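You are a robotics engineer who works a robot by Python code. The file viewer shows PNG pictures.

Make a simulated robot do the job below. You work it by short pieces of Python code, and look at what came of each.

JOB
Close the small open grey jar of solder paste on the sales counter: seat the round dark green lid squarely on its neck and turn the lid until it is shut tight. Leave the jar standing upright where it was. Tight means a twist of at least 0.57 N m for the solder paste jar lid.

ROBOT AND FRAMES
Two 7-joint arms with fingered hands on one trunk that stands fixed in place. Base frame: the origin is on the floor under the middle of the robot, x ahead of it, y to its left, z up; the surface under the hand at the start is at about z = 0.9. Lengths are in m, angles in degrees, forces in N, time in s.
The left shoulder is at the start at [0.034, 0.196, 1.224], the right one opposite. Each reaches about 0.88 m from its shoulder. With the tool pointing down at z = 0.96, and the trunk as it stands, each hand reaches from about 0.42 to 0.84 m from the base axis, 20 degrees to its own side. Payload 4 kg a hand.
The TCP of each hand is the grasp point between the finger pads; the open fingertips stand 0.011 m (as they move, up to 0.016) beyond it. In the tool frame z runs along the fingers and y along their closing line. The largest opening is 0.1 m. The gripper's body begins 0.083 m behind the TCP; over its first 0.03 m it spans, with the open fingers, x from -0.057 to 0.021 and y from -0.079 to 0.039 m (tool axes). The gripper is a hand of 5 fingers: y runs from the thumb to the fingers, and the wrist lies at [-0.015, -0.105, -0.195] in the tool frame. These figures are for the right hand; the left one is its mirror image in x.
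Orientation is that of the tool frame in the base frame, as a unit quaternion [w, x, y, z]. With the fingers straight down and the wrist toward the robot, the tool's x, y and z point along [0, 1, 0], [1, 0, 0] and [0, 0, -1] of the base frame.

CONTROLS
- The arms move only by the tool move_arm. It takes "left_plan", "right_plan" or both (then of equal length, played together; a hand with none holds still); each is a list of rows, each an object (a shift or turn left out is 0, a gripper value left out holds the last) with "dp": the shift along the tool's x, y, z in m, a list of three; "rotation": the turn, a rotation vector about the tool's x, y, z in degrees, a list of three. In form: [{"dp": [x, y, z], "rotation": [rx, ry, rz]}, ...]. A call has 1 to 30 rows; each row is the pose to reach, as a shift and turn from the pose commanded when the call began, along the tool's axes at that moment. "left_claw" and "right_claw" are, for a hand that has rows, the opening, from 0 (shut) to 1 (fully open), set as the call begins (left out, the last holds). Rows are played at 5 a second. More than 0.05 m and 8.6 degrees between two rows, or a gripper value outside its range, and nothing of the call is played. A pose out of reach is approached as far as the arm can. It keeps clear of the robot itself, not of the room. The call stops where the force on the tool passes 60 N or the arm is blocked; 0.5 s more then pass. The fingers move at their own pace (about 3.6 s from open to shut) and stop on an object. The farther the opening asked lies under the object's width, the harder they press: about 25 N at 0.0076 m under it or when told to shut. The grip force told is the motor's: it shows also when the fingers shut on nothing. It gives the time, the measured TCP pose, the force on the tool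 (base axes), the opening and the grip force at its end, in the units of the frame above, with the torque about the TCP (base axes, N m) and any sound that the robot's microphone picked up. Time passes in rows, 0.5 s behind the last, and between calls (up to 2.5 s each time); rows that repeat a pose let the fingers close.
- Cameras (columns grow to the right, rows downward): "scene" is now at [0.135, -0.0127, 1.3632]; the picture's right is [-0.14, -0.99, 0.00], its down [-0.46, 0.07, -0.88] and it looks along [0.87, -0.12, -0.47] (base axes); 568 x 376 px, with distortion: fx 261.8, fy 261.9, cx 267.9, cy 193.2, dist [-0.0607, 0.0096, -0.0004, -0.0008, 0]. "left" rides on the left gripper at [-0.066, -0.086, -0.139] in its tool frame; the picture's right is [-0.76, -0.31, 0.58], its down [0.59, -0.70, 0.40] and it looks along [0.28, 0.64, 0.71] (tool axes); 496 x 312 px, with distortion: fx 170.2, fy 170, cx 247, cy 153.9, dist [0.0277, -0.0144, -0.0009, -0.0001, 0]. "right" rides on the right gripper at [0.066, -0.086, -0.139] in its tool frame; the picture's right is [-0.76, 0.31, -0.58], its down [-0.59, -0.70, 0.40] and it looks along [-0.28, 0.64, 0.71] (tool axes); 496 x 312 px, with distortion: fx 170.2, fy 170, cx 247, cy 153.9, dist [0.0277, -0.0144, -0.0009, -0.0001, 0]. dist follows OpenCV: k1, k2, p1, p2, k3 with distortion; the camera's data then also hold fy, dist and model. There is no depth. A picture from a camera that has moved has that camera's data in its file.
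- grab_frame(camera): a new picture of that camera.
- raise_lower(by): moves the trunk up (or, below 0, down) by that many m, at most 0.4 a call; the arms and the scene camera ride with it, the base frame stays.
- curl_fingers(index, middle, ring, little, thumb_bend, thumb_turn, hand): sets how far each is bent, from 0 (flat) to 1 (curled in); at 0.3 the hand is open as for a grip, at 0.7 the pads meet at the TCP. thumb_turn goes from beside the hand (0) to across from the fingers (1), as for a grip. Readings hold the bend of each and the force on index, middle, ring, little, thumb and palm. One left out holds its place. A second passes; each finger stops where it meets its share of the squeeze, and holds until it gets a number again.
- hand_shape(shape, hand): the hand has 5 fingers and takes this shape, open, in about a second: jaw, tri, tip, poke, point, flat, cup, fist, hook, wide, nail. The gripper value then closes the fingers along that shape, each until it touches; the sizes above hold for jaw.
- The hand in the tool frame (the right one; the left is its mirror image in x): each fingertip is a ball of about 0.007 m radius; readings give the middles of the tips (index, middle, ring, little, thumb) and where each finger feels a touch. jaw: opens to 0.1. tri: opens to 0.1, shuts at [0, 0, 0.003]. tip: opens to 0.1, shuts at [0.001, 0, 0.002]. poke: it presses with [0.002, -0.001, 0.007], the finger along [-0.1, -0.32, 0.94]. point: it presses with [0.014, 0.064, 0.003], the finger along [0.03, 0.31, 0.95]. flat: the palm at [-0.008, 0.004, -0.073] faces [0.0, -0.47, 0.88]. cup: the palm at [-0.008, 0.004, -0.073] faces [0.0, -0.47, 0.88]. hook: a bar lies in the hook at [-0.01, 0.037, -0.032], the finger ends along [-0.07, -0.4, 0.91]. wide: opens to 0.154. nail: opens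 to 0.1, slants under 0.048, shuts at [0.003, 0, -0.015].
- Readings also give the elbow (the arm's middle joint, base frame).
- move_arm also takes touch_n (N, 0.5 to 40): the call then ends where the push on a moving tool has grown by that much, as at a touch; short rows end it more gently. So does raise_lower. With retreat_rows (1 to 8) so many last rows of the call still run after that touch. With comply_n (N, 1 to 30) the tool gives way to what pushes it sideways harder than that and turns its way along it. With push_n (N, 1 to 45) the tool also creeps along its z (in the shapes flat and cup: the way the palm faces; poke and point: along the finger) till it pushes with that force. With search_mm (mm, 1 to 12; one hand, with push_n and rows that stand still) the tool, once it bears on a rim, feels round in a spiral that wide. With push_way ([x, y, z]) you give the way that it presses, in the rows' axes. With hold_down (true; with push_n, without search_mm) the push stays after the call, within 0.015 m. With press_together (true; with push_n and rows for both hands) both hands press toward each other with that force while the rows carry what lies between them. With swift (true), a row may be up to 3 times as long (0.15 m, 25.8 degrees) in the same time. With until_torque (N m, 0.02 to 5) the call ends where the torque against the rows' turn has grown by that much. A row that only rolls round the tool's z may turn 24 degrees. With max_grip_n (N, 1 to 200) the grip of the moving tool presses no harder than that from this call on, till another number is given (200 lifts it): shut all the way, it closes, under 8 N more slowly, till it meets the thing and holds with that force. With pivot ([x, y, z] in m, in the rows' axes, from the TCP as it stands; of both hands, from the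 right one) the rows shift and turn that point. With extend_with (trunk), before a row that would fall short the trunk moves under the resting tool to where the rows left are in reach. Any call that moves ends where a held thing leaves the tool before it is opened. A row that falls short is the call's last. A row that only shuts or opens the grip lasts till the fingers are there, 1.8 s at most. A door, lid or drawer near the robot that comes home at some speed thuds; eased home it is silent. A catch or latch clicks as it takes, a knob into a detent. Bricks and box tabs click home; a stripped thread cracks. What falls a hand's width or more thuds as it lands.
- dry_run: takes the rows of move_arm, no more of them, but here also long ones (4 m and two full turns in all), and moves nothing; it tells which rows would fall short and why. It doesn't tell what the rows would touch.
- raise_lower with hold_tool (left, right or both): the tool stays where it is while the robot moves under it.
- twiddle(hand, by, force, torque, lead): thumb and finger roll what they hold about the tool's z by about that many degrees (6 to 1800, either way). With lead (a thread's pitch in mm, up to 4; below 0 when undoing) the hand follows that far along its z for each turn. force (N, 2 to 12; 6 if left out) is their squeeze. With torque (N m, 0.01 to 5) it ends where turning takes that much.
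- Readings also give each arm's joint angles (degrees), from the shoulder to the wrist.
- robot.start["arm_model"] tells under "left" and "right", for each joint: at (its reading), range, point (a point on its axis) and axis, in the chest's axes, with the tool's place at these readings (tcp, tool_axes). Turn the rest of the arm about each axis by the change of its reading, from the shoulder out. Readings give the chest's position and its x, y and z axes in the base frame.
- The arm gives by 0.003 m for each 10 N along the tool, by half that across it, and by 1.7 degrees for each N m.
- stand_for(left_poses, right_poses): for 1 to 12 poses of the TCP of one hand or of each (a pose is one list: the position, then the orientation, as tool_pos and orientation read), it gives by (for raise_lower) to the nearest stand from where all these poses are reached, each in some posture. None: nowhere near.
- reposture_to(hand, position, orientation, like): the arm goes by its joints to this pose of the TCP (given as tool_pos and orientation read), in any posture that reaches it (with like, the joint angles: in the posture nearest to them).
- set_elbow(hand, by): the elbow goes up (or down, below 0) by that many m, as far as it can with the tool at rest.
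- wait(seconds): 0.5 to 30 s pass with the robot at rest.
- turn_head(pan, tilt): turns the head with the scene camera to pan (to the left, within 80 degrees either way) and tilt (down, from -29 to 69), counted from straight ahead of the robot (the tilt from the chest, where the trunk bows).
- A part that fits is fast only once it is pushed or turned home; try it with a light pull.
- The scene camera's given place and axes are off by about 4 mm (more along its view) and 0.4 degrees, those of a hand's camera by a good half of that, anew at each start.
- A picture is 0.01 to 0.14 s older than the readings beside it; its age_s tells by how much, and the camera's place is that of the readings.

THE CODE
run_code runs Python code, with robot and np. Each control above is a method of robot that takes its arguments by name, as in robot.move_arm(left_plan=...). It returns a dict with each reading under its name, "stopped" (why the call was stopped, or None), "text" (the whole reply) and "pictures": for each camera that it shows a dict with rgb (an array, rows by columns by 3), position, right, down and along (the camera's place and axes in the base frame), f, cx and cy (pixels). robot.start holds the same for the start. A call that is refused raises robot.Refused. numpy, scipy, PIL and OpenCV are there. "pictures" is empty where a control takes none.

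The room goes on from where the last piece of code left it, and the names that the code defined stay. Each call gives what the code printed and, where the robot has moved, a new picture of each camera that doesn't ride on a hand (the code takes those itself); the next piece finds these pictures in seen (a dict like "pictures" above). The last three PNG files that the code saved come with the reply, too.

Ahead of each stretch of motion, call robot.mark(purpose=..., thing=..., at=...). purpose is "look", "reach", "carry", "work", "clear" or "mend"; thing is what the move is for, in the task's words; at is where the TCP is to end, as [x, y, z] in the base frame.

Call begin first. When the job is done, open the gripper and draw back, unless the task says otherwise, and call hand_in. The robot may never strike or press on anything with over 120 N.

Request:
begin()

```text
The code runs in /workdir/runs/start0.
time_s: 0.0
left_tool_pos: [0.5715, 0.2707, 1.1118]
left_orientation: [0.0, 0.707, 0.707, 0.0]
left_contact_force: [-0.2, 0.8, 0.2]
left_ft_torque: [0.0, 0.04, 0.01]
left_finger_gap: 0.0998
left_gripper_force: 0.0
left_shape: jaw
left_bend: [0.3, 0.3, 0.3, 0.3, 0.3, 0.98]
left_finger forces: [0.0, 0.1, 0.0, 0.0, 0.0, 0.0]
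left_fingertips: [[-0.0065, 0.0543, -0.0005], [0.0112, 0.0578, 0.004], [0.0282, 0.0585, -0.0004], [0.0428, 0.0532, -0.0213], [0.0001, -0.0584, 0.0029]]
left_joint angles: [55.1, 35.9, -16.7, 105.5, 40.3, -107.2, 23.5]
left_elbow: [0.2761, 0.3895, 1.0772]
right_tool_pos: [0.5021, -0.1933, 1.1368]
right_orientation: [0.001, 0.707, 0.707, 0.001]
right_contact_force: [-0.7, -0.7, 0.1]
right_ft_torque: [-0.01, 0.02, 0.02]
right_finger_gap: 0.0997
right_gripper_force: 0.1
right_shape: jaw
right_bend: [0.3, 0.3, 0.3, 0.3, 0.3, 0.98]
right_finger forces: [0.1, 0.1, 0.0, 0.1, 0.0, 0.1]
right_fingertips: [[0.0056, 0.0549, 0.0], [-0.011, 0.0567, 0.0042], [-0.0282, 0.0561, 0.0005], [-0.0436, 0.053, -0.021], [0.0001, -0.0575, 0.0034]]
right_joint angles: [66.5, 44.9, -36.1, 120.9, 54.8, -108.6, 49.5]
right_elbow: [0.276, -0.4238, 1.1299]
trunk travel left (down, up): [-0.422, 0.325]
chest position: [0.0152, 0.0011, 1.2261]
chest axes: [[0.9988, 0.0005, -0.048], [-0.0005, 1.0, 0.0], [0.048, 0.0, 0.9988]]
head pan, tilt: [-8.0, 28.0]
at 0 s; pictures: scene
```

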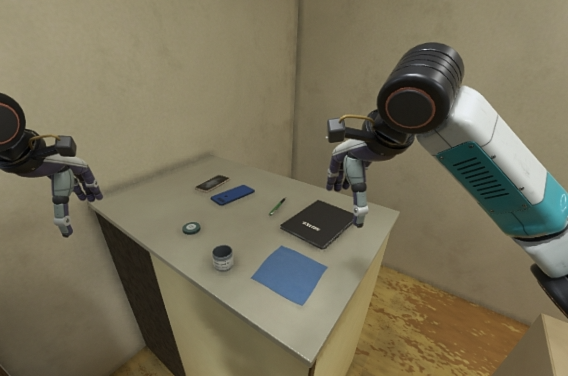

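```python
import numpy as np, cv2, json
from PIL import Image
print(robot.start.keys())
print({k:v for k,v in robot.start['pictures']['scene'].items() if k!='rgb'})
print(robot.start['arm_model'])
def save(p,name,scale=2,crop=None):
    im=p['rgb'] if isinstance(p,dict) else p
    if crop is not None:
        x0,y0,x1,y1=crop; im=im[y0:y1,x0:x1]
    im=cv2.resize(np.ascontiguousarray(im),None,fx=scale,fy=scale,interpolation=cv2.INTER_CUBIC)
    Image.fromarray(im).save(name)
S0=robot.grab_frame(camera='scene')['pictures']['scene']
L0=robot.grab_frame(camera='left')['pictures']['left']
R0=robot.grab_frame(camera='right')['pictures']['right']
save(S0,'s.png',8,(160,200,260,290))
save(L0,'l.png',2)
save(R0,'r.png',2)
```

```text
dict_keys(['stopped', 'text', 'time_s', 'left_tool_pos', 'left_orientation', 'left_contact_force', 'left_ft_torque', 'left_finger_gap', 'left_gripper_force', 'left_shape', 'left_bend', 'left_finger forces', 'left_fingertips', 'left_joint angles', 'left_elbow', 'right_tool_pos', 'right_orientation', 'right_contact_force', 'right_ft_torque', 'right_finger_gap', 'right_gripper_force', 'right_shape', 'right_bend', 'right_finger forces', 'right_fingertips', 'right_joint angles', 'right_elbow', 'trunk travel left (down, up)', 'chest position', 'chest axes', 'head pan, tilt', 'pictures', 'arm_model'])
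{'position': array([ 0.135 , -0.0127,  1.3632]), 'right': array([-1.388e-01, -9.903e-01,  1.000e-04]), 'down': array([-0.4646,  0.0651, -0.8831]), 'along': array([ 0.8746, -0.1226, -0.4691]), 'f': 261.8, 'cx': 267.9, 'cy': 193.2, 'fy': 261.9, 'dist': array([-0.0607,  0.0096, -0.0004, -0.0008,  0.    ]), 'model': 'radial', 'age_s': 0.029}
{'left': {'at': [55.13, 35.94, -16.74, 105.46, 40.31, -107.23, 23.54], 'range': [[-66.0, 170.0], [-23.0, 147.0], [-147.0, 147.0], [2.0, 144.0], [-164.0, 164.0], [-115.0, 115.0], [-172.0, 172.0]], 'point': [[0.0195, 0.1252, 0.0003], [0.0195, 0.1962, 0.0003], [0.0879, 0.2566, -0.0474], [0.2684, 0.3905, -0.1375], [0.3425, 0.3672, -0.0657], [0.4468, 0.2851, 0.104], [0.4819, 0.2851, 0.0617]], 'axis': [[0.0, -1.0, 0.0], [0.5714, 0.0, 0.8207], [-0.6645, -0.5869, 0.4627], [0.2966, -0.7754, -0.5575], [-0.484, 0.3812, -0.7877], [-0.3064, -0.917, -0.2555], [-0.6395, -0.0005, 0.7688]], 'slides': [False, False, False, False, False, False, False], 'tcp': [0.5612, 0.2702, -0.0857], 'tool_axes': [[-0.0007, 1.0, 0.0001], [0.9988, 0.0007, 0.048], [0.048, 0.0002, -0.9988]]}, 'right': {'at': [66.54, 44.86, -36.07, 120.92, 54.84, -108.64, 49.49], 'range': [[-66.0, 170.0], [-23.0, 147.0], [-147.0, 147.0], [2.0, 144.0], [-164.0, 164.0], [-115.0, 115.0], [-172.0, 172.0]], 'point': [[0.0195, -0.1252, 0.0003], [0.0195, -0.1962, 0.0003], [0.0864, -0.2688, -0.0288], [0.264, -0.4256, -0.079], [0.3192, -0.3644, -0.0125], [0.3771, -0.2092, 0.1252], [0.4122, -0.2092, 0.083]], 'axis': [[0.0, -1.0, 0.0], [-0.3978, 0.0, -0.9175], [0.6503, -0.7054, -0.2819], [-0.2889, -0.5729, 0.767], [0.2686, 0.7205, 0.6393], [0.5848, -0.6494, 0.4861], [0.6394, 0.0003, -0.7689]], 'slides': [False, False, False, False, False, False, False], 'tcp': [0.4915, -0.1942, -0.0644], 'tool_axes': [[-0.0004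, 1.0, 0.0], [0.9989, 0.0004, 0.0479], [0.0479, 0.0, -0.9989]]}}
at 0 s; pictures: s.png, l.png, r.png
```

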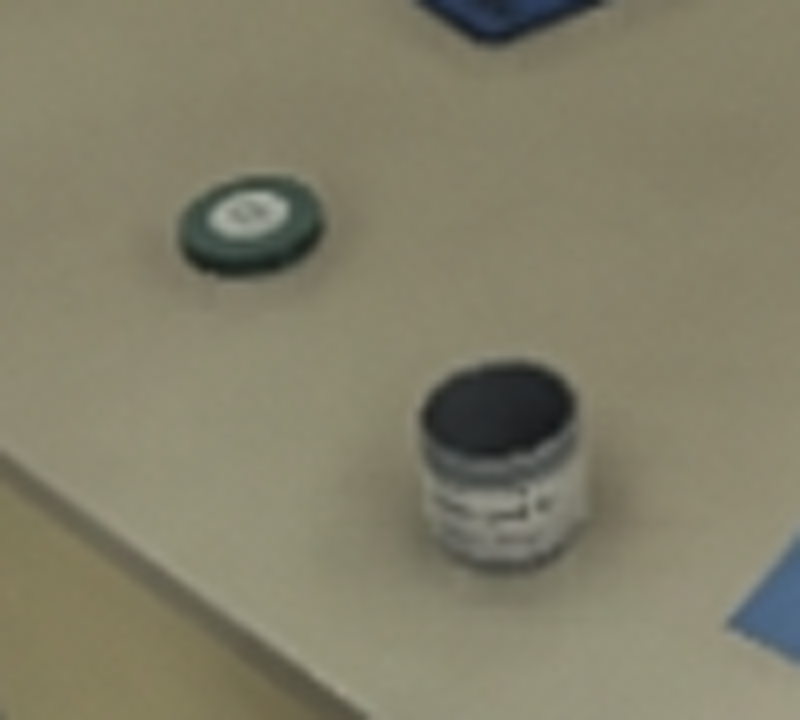

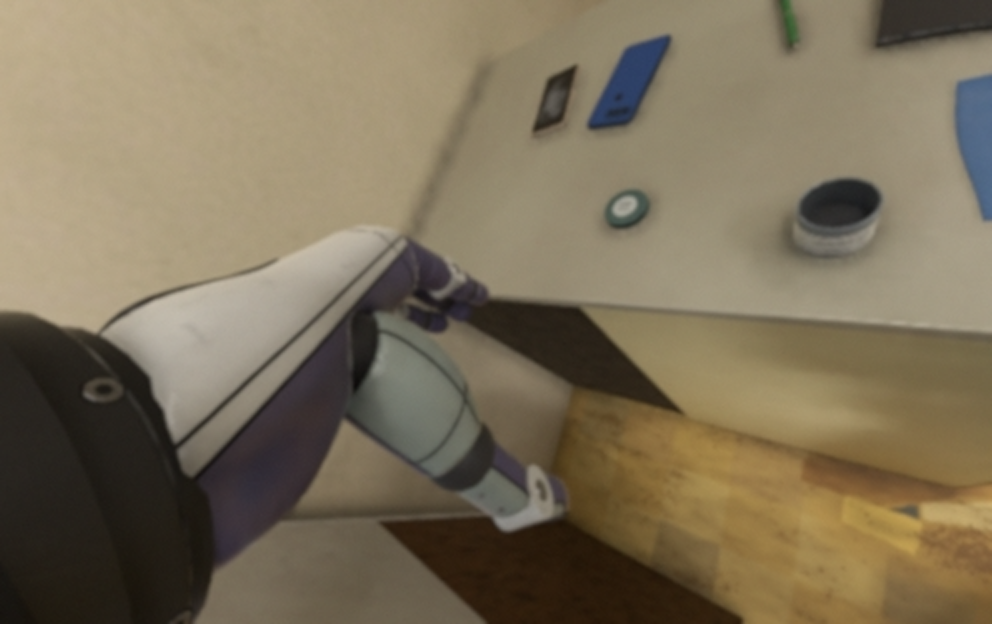

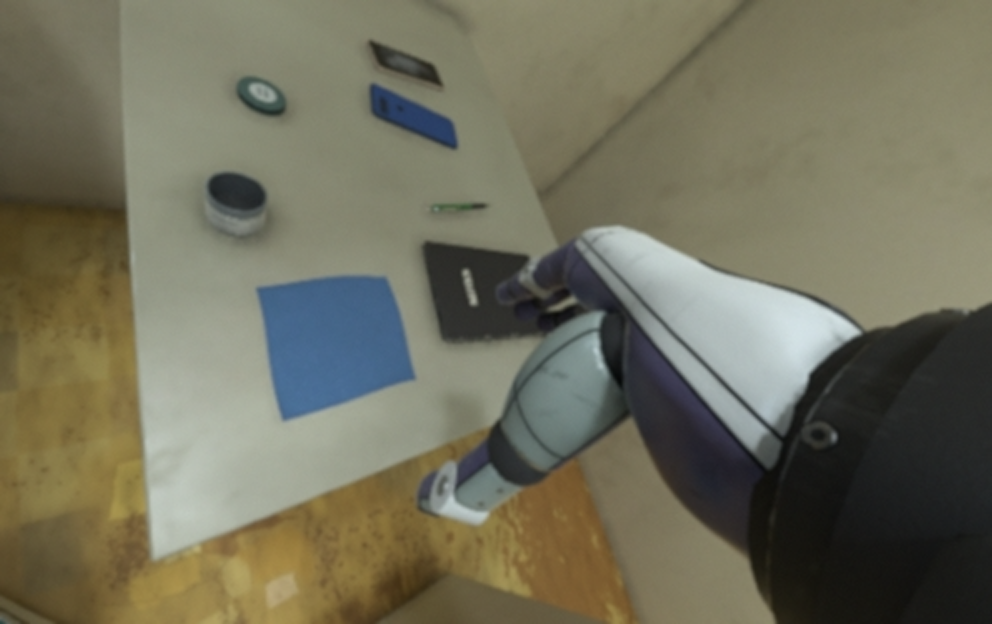

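```python
from scipy.spatial.transform import Rotation as Rot
from scipy.optimize import least_squares
def K(p): return np.array([[p['f'],0,p['cx']],[0,p.get('fy',p['f']),p['cy']],[0,0,1.]])
def Rc(p): return np.array([p['right'],p['down'],p['along']],float)
def ray(p,u,v):
    n=cv2.undistortPointsIter(np.array([[[u,v]]],float),K(p),np.array(p['dist'],float),None,None,(3,100,1e-9))[0,0]
    d=Rc(p).T@np.array([n[0],n[1],1]); return np.array(p['position'],float),d/np.linalg.norm(d)
def proj(p,P):
    P=np.atleast_2d(P); c=(P-np.array(p['position']))@Rc(p).T
    return cv2.projectPoints(c.astype(float),np.zeros(3),np.zeros(3),K(p),np.array(p['dist'],float))[0][:,0]
def onz(p,u,v,z):
    o,d=ray(p,u,v); return o+d*(z-o[2])/d[2]
def tri(obs):
    A=np.zeros((3,3));b=np.zeros(3)
    for p,u,v in obs:
        o,d=ray(p,u,v);M=np.eye(3)-np.outer(d,d);A+=M;b+=M@o
    X=np.linalg.solve(A,b)
    return X,[np.round(proj(p,X)[0]-[u,v],2) for p,u,v in obs]
np.set_printoptions(precision=4,suppress=True)
for p in (L0,R0): print({k:v for k,v in p.items() if k!='rgb'})
print('lid',tri([(S0,160+250.5/8-.5,200+213/8-.5),(L0,625/2-.5,207/2-.5),(R0,263/2-.5,92/2-.5)]))
print('jar',tri([(S0,160+498/8-.5,200+410/8-.5),(L0,839/2-.5,203/2-.5),(R0,236/2-.5,191/2-.5)]))
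save(L0,'l.png',6,(290,70,460,140))
save(R0,'r.png',8,(85,25,165,130))
save(S0,'s.png',3,(70,130,420,376))
```

```text
{'position': array([0.4853, 0.2051, 1.2506]), 'right': array([-0.3046, -0.7571, -0.578 ]), 'down': array([-0.7037,  0.5878, -0.3991]), 'along': array([ 0.642 ,  0.2851, -0.7118]), 'f': 170.2, 'cx': 247.0, 'cy': 153.9, 'fy': 170.0, 'dist': array([ 0.0277, -0.0144, -0.0009, -0.0001,  0.    ]), 'model': 'radial', 'age_s': 0.025}
{'position': array([ 0.4182, -0.1277,  1.2748]), 'right': array([ 0.309 , -0.7558,  0.5772]), 'down': array([-0.7011, -0.5911, -0.3987]), 'along': array([ 0.6426, -0.2815, -0.7126]), 'f': 170.2, 'cx': 247.0, 'cy': 153.9, 'fy': 170.0, 'dist': array([ 0.0277, -0.0144, -0.0009, -0.0001,  0.    ]), 'model': 'radial', 'age_s': 0.022}
lid (array([0.7949, 0.1283, 0.9114]), [array([-0.91,  1.31]), array([ 0.45, -1.34]), array([ 0.55, -0.5 ])])
jar (array([0.6321, 0.0317, 0.9449]), [array([-0.94,  1.34]), array([ 1.02, -1.88]), array([ 0.66, -0.4 ])])
at 0 s; pictures: l.png, r.png, s.png
```

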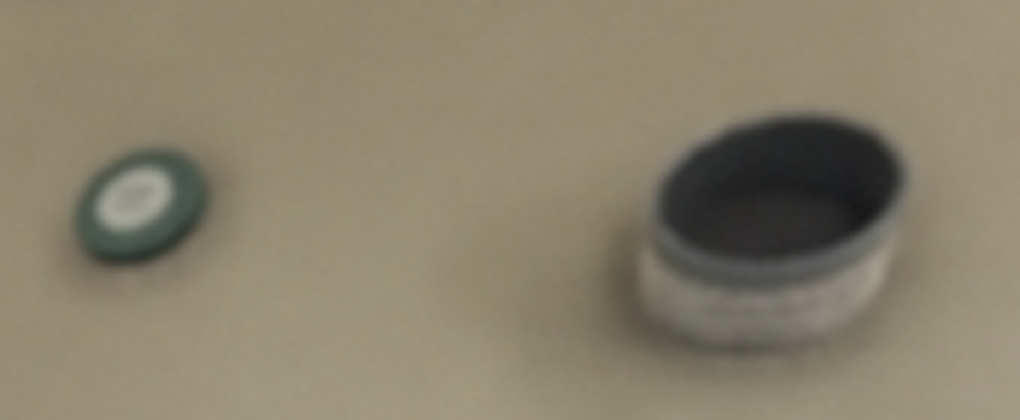

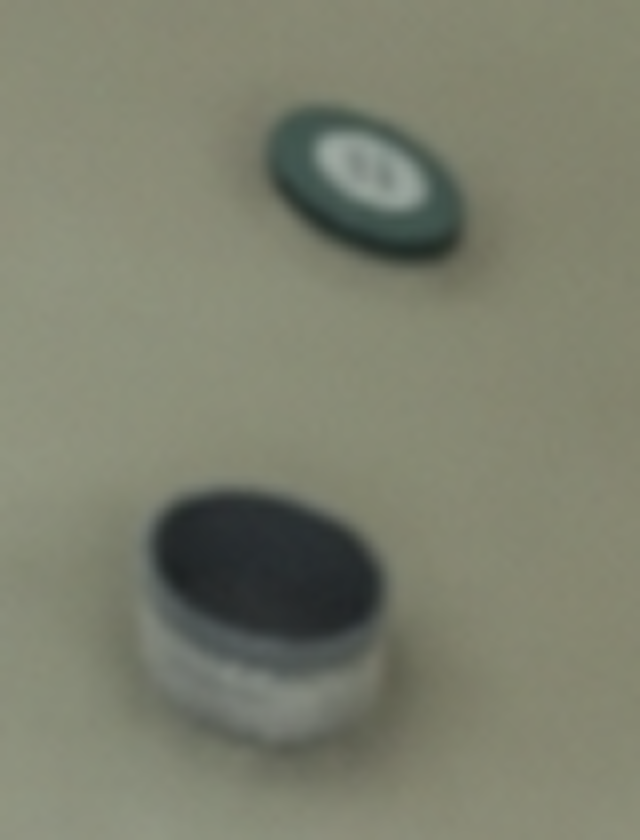

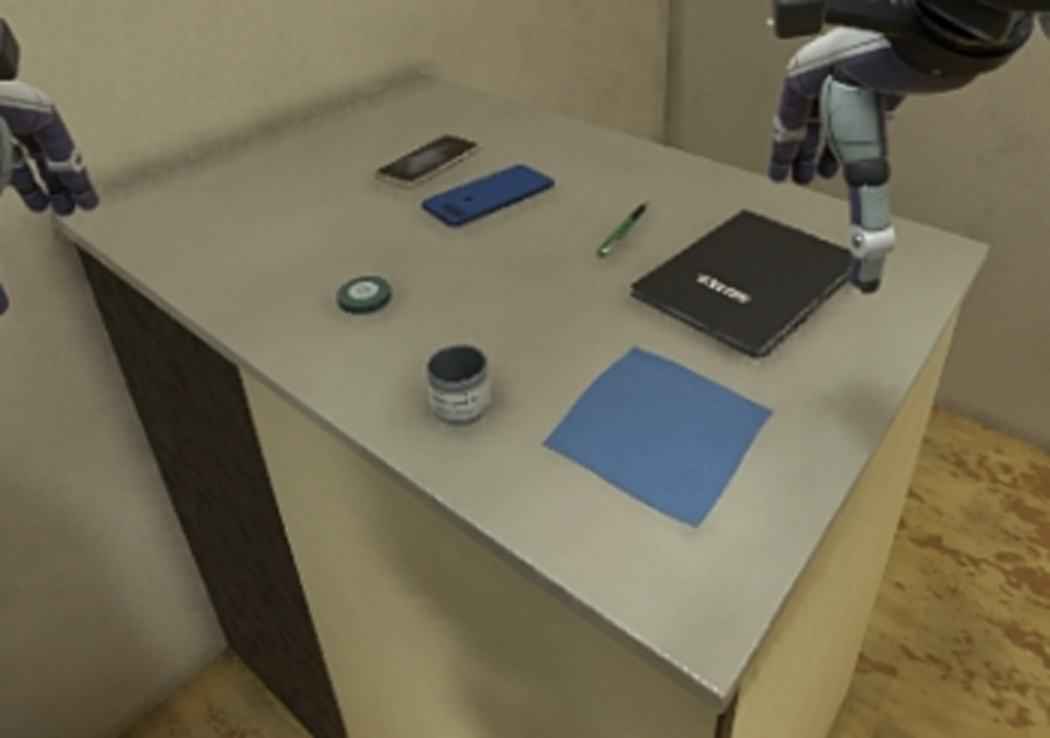

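```python
def avg(cam,n=8):
    ps=[robot.grab_frame(camera=cam)['pictures'][cam] for _ in range(n)]
    p=dict(ps[-1]); p['f32']=np.mean([q['rgb'].astype(np.float32) for q in ps],0); p['rgb']=np.clip(p['f32']+.5,0,255).astype(np.uint8); return p
S0=avg('scene');L0=avg('left');R0=avg('right')
def grid(p,name,crop,scale,step=10,pts=None,gamma=1.0):
    x0,y0,x1,y1=crop
    im=p['rgb'][y0:y1,x0:x1]
    im=(255*(im/255.)**gamma).astype(np.uint8)
    im=cv2.resize(np.ascontiguousarray(im),None,fx=scale,fy=scale,interpolation=cv2.INTER_CUBIC)
    if step:
      for x in range((x0//step+1)*step,x1,step):
        X=int((x-x0+.5)*scale);cv2.line(im,(X,0),(X,8),(255,255,0),1);cv2.putText(im,str(x),(X-12,20),0,.35,(255,255,0),1)
      for y in range((y0//step+1)*step,y1,step):
        Y=int((y-y0+.5)*scale);cv2.line(im,(0,Y),(8,Y),(255,255,0),1);cv2.putText(im,str(y),(10,Y+4),0,.35,(255,255,0),1)
    if pts is not None:
        cols=[(255,0,0),(0,255,0),(0,255,255),(255,0,255),(255,255,0),(255,128,0)]
        for i,P in enumerate(pts):
            for u,v in proj(p,P):
                if abs(u)<5000 and abs(v)<5000: cv2.circle(im,(int((u-x0+.5)*scale),int((v-y0+.5)*scale)),1,cols[i%6],-1)
    if name: Image.fromarray(im).save(name)
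    return im
grid(S0,'s.png',(160,160,420,376),5);grid(L0,'l.png',(240,0,496,180),5);grid(R0,'r.png',(50,0,290,290),4)
print(robot.grab_frame(camera='scene')['text'])
```

```text
taken
at 0 s; pictures: s.png, l.png, r.png
```

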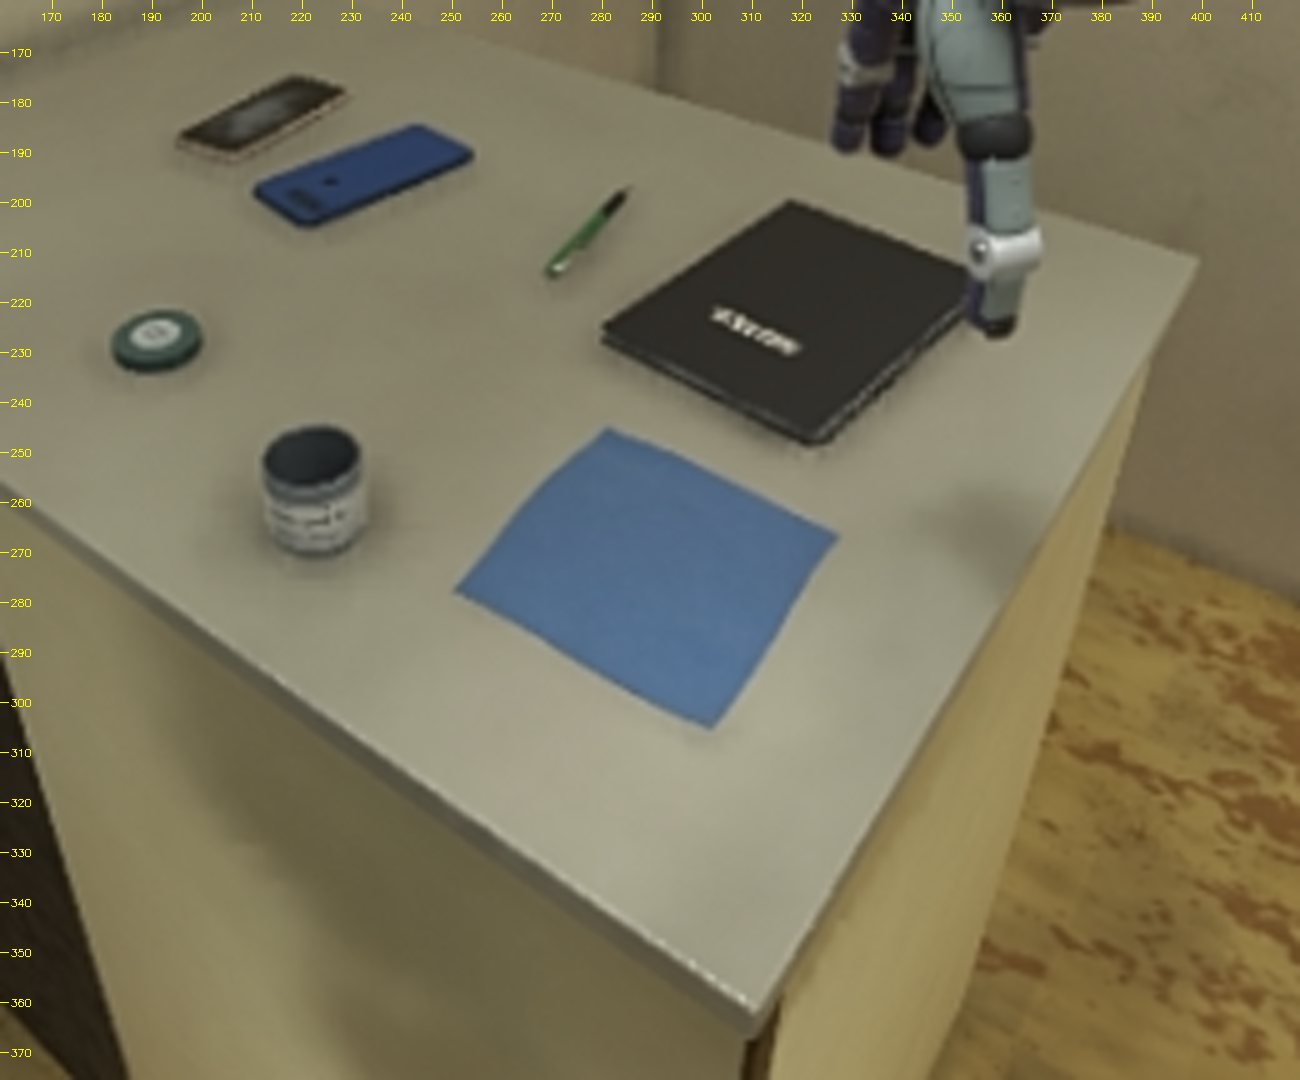

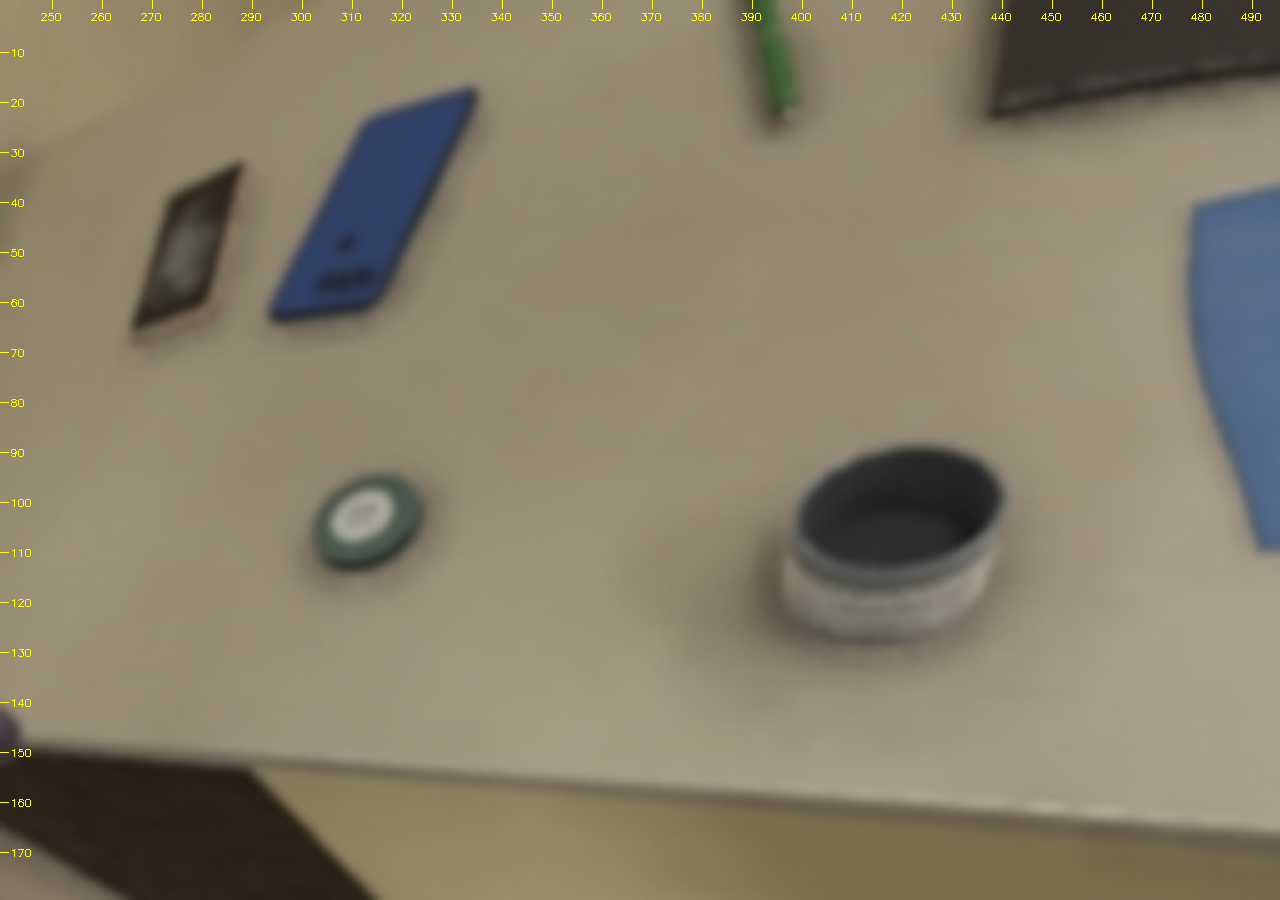

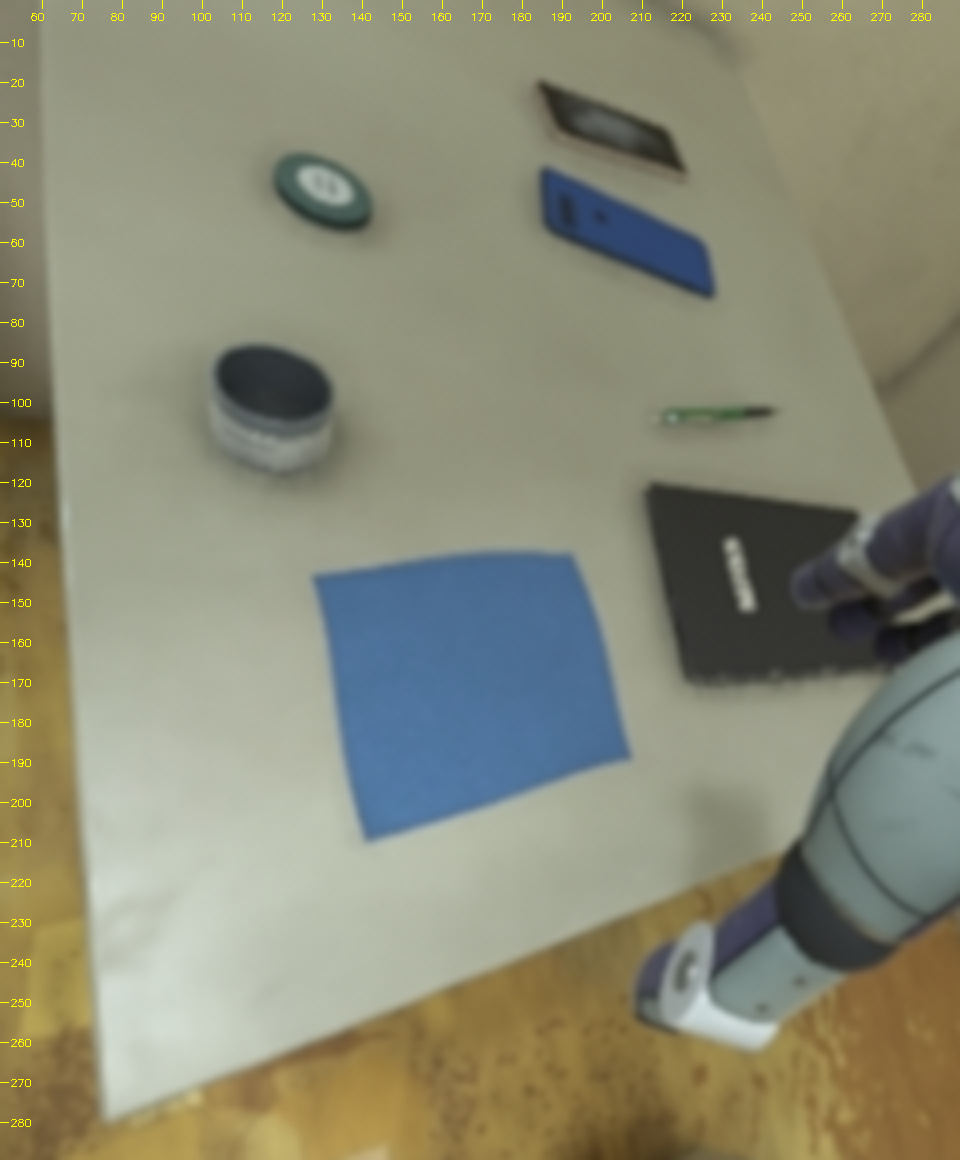

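```python
def z2p(crop,sc,X,Y): return (crop[0]+X/sc-.5,crop[1]+Y/sc-.5)
cs,cl,cr=((160,160),5),((240,0),5),((50,0),4)
obs=[]
for n,xy in dict(lid=(155,333),jar=(311,456),A=(454,591),B=(607,427),C=(840,537),D=(712,730),dot=(331,182),T=(756,1010),pen=(560,267)).items(): obs.append(('scene',S0,n,z2p(*cs,*xy)))
for n,xy in dict(lid=(362,516),jar=(899,506),A=(1258,552),B=(1193,203),dot=(346,243),pen=(788,113)).items(): obs.append(('left',L0,n,z2p(*cl,*xy)))
for n,xy in dict(lid=(325,185),jar=(273,383),A=(313,576),B=(573,552),C=(633,758),D=(366,843),dot=(601,216),T=(105,1122),pen=(671,417)).items(): obs.append(('right',R0,n,z2p(*cr,*xy)))
def adj(p,d):
    q=dict(p);R=Rc(p); q['position']=np.array(p['position'])+R.T@d[:3]
    R2=Rot.from_rotvec(d[3:]).as_matrix()@R; q['right'],q['down'],q['along']=R2; return q
cams=['scene','left','right']
def BA(obs,extra=None):
    names=sorted({o[2] for o in obs})
    X0=[tri([(o[1],*o[3]) for o in obs if o[2]==n])[0] for n in names]
    sig={'scene':np.r_[.003,.003,.005,[np.radians(.3)]*3],'left':np.r_[.0017,.0017,.0025,[np.radians(.2)]*3],'right':np.r_[.0017,.0017,.0025,[np.radians(.2)]*3]}
    def un(x): return {c:x[6*i:6*i+6] for i,c in enumerate(cams)},{n:x[18+3*i:21+3*i] for i,n in enumerate(names)}
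    def f(x):
        D,P=un(x);r=[]
        for c,p,n,uv in obs: r+=list((proj(adj(p,D[c]),P[n])[0]-uv)/.35)
        for c in cams: r+=list(D[c]/sig[c])
        zs=np.array([P[n][2] for n in 'ABCD']+[P['T'][2]+.001]); r+=list((zs-zs.mean())/.001)
        if extra: r+=list(extra(D,P))
        return np.array(r)
    s=least_squares(f,np.r_[np.zeros(18),np.ravel(X0)],x_scale=.001,diff_step=None)
    D,P=un(s.x); return D,P,s
D,P,s=BA(obs)
for c in cams: print(c,D[c][:3],np.degrees(D[c][3:]))
print(P); print(np.round(s.fun[:2*len(obs)]*.35,2))
def circ(c,r,z=None,n=60):
    t=np.linspace(0,2*np.pi,n,endpoint=False); return np.c_[c[0]+r*np.cos(t),c[1]+r*np.sin(t),np.full(n,c[2] if z is None else z)]
Sa,La,Ra=adj(S0,D['scene']),adj(L0,D['left']),adj(R0,D['right'])
zt=P['T'][2]
pts=[circ(P['lid'],.026),circ(P['lid'],.026,zt),circ(P['jar'],.024),circ(P['jar'],.026,zt)]
grid(Sa,'s.png',(170,210,250,285),12,pts=pts);grid(La,'l.png',(290,80,450,135),8,pts=pts);grid(Ra,'r.png',(90,30,160,125),10,pts=pts)
```

```text
scene [-0.0001  0.0022  0.0045] [ 0.2893  0.2985 -0.0281]
left [-0.0004 -0.     -0.    ] [ 0.0373 -0.0211  0.314 ]
right [ 0.0005  0.0001 -0.0011] [ 0.1802  0.0058 -0.331 ]
{'A': array([ 0.5808, -0.0308,  0.8986]), 'B': array([ 0.6848, -0.1222,  0.901 ]), 'C': array([ 0.5892, -0.2206,  0.8993]), 'D': array([ 0.4867, -0.1302,  0.9001]), 'T': array([ 0.3736, -0.1177,  0.8988]), 'dot': array([0.9813, 0.0277, 0.9047]), 'jar': array([0.6329, 0.0324, 0.9429]), 'lid': array([0.7981, 0.1303, 0.9073]), 'pen': array([ 0.8465, -0.1172,  0.8977])}
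[ 0.14  0.06  0.07 -0.02  0.14 -0.13  0.24 -0.05  0.06 -0.35 -0.02  0.17
  0.07 -0.63 -0.06  0.01 -0.75  1.03  0.05  0.14  0.05  0.14  0.06 -0.17
 -0.07  0.37  0.28  0.51 -0.39 -0.94  0.08 -0.18  0.09 -0.14 -0.28 -0.15
  0.25  0.05 -0.21  0.15  0.07 -0.08  0.11 -0.04  0.03  0.03 -0.07  0.55]
at 0 s; pictures: s.png, l.png, r.png
```

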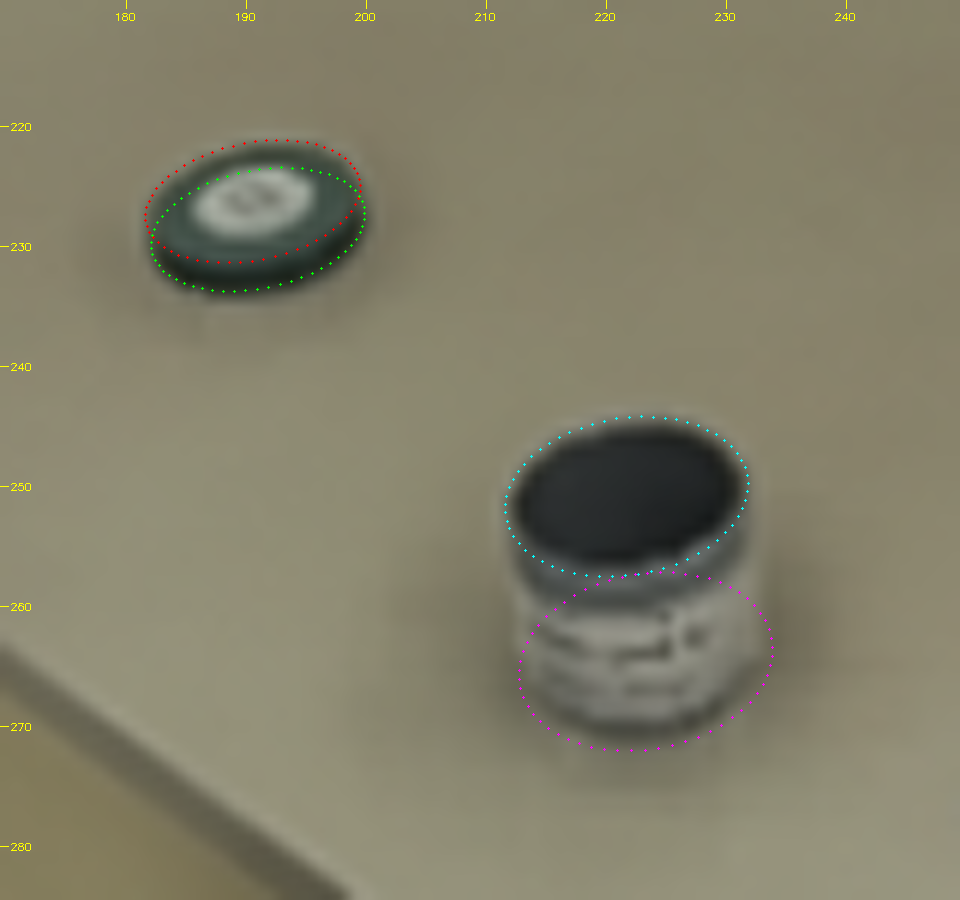

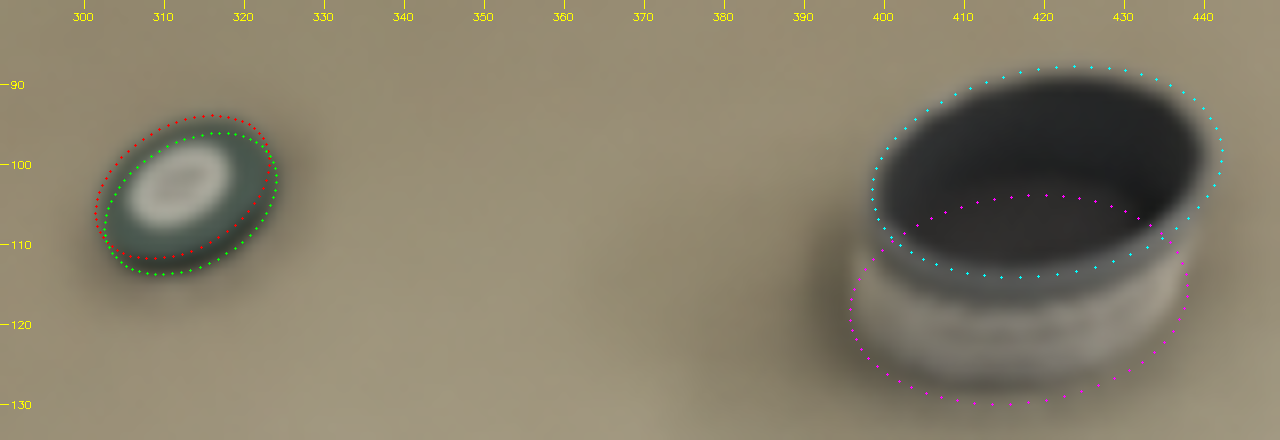

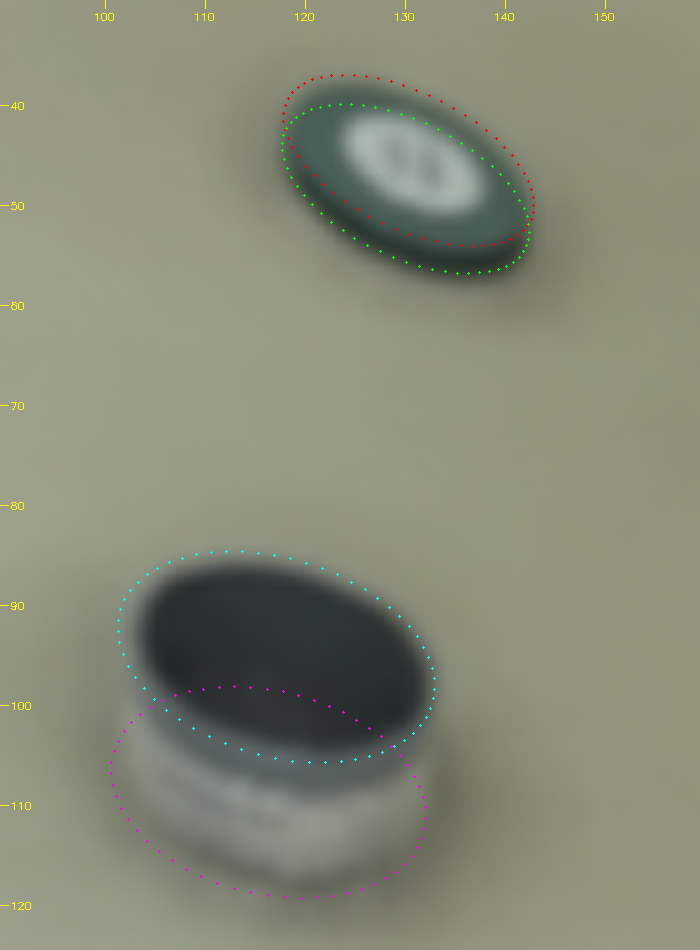

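```python
st=robot.start
def Rq(q): return Rot.from_quat([q[1],q[2],q[3],q[0]])
def qR(R): q=R.as_quat(); return [q[3],q[0],q[1],q[2]]
def pose(r,h): return np.array(r[h+'_tool_pos'],float),Rq(r[h+'_orientation'])
def tipsw(r,h): p,R=pose(r,h); return p+R.apply(np.array(r[h+'_fingertips']))
a=grid(Sa,None,(315,105,415,235),7,pts=[tipsw(st,'right')],gamma=.65)
b=grid(Sa,None,(5,115,115,245),7,pts=[tipsw(st,'left')],gamma=.65)
Image.fromarray(np.hstack([b,a])).save('s.png')
grid(Ra,'r.png',(190,90,450,290),4,pts=[tipsw(st,'right')],gamma=.7)
print('edge',onz(Sa,160,256,zt),onz(Sa,88,202,zt),P['T'])
Rd=Rot.from_matrix(np.array([[0,1,0],[1,0,0],[0,0,-1.]]).T)
def Rz(a): return Rot.from_euler('z',a,degrees=True)
for yaw in (30,0,-30,-60,-90):
    print(yaw,robot.stand_for(left_poses=[[.798,.130,.912]+qR(Rz(yaw)*Rd)])['text'])
for yaw in (0,30,60):
    print('R',yaw,robot.stand_for(right_poses=[[.798,.130,.912]+qR(Rz(yaw)*Rd)])['text'])
for yaw in (90,60,30,0,-60,-120,-150,-180):
    print('jar',yaw,robot.stand_for(left_poses=[[.633,.032,.95]+qR(Rz(yaw)*Rd)])['text'])
```

```text
edge [0.6846 0.1966 0.8988] [1.0103 0.5228 0.8988] [ 0.3736 -0.1177  0.8988]
30 by: -0.3
0 by: -0.3
-30 by: None
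-60 by: None
-90 by: None
R 0 by: None
R 30 by: None
R 60 by: None
jar 90 by: -0.2
jar 60 by: -0.2
jar 30 by: -0.1
jar 0 by: 0.0
jar -60 by: -0.2
jar -120 by: None
jar -150 by: None
jar -180 by: None
at 0 s; pictures: scene, s.png, r.png
```

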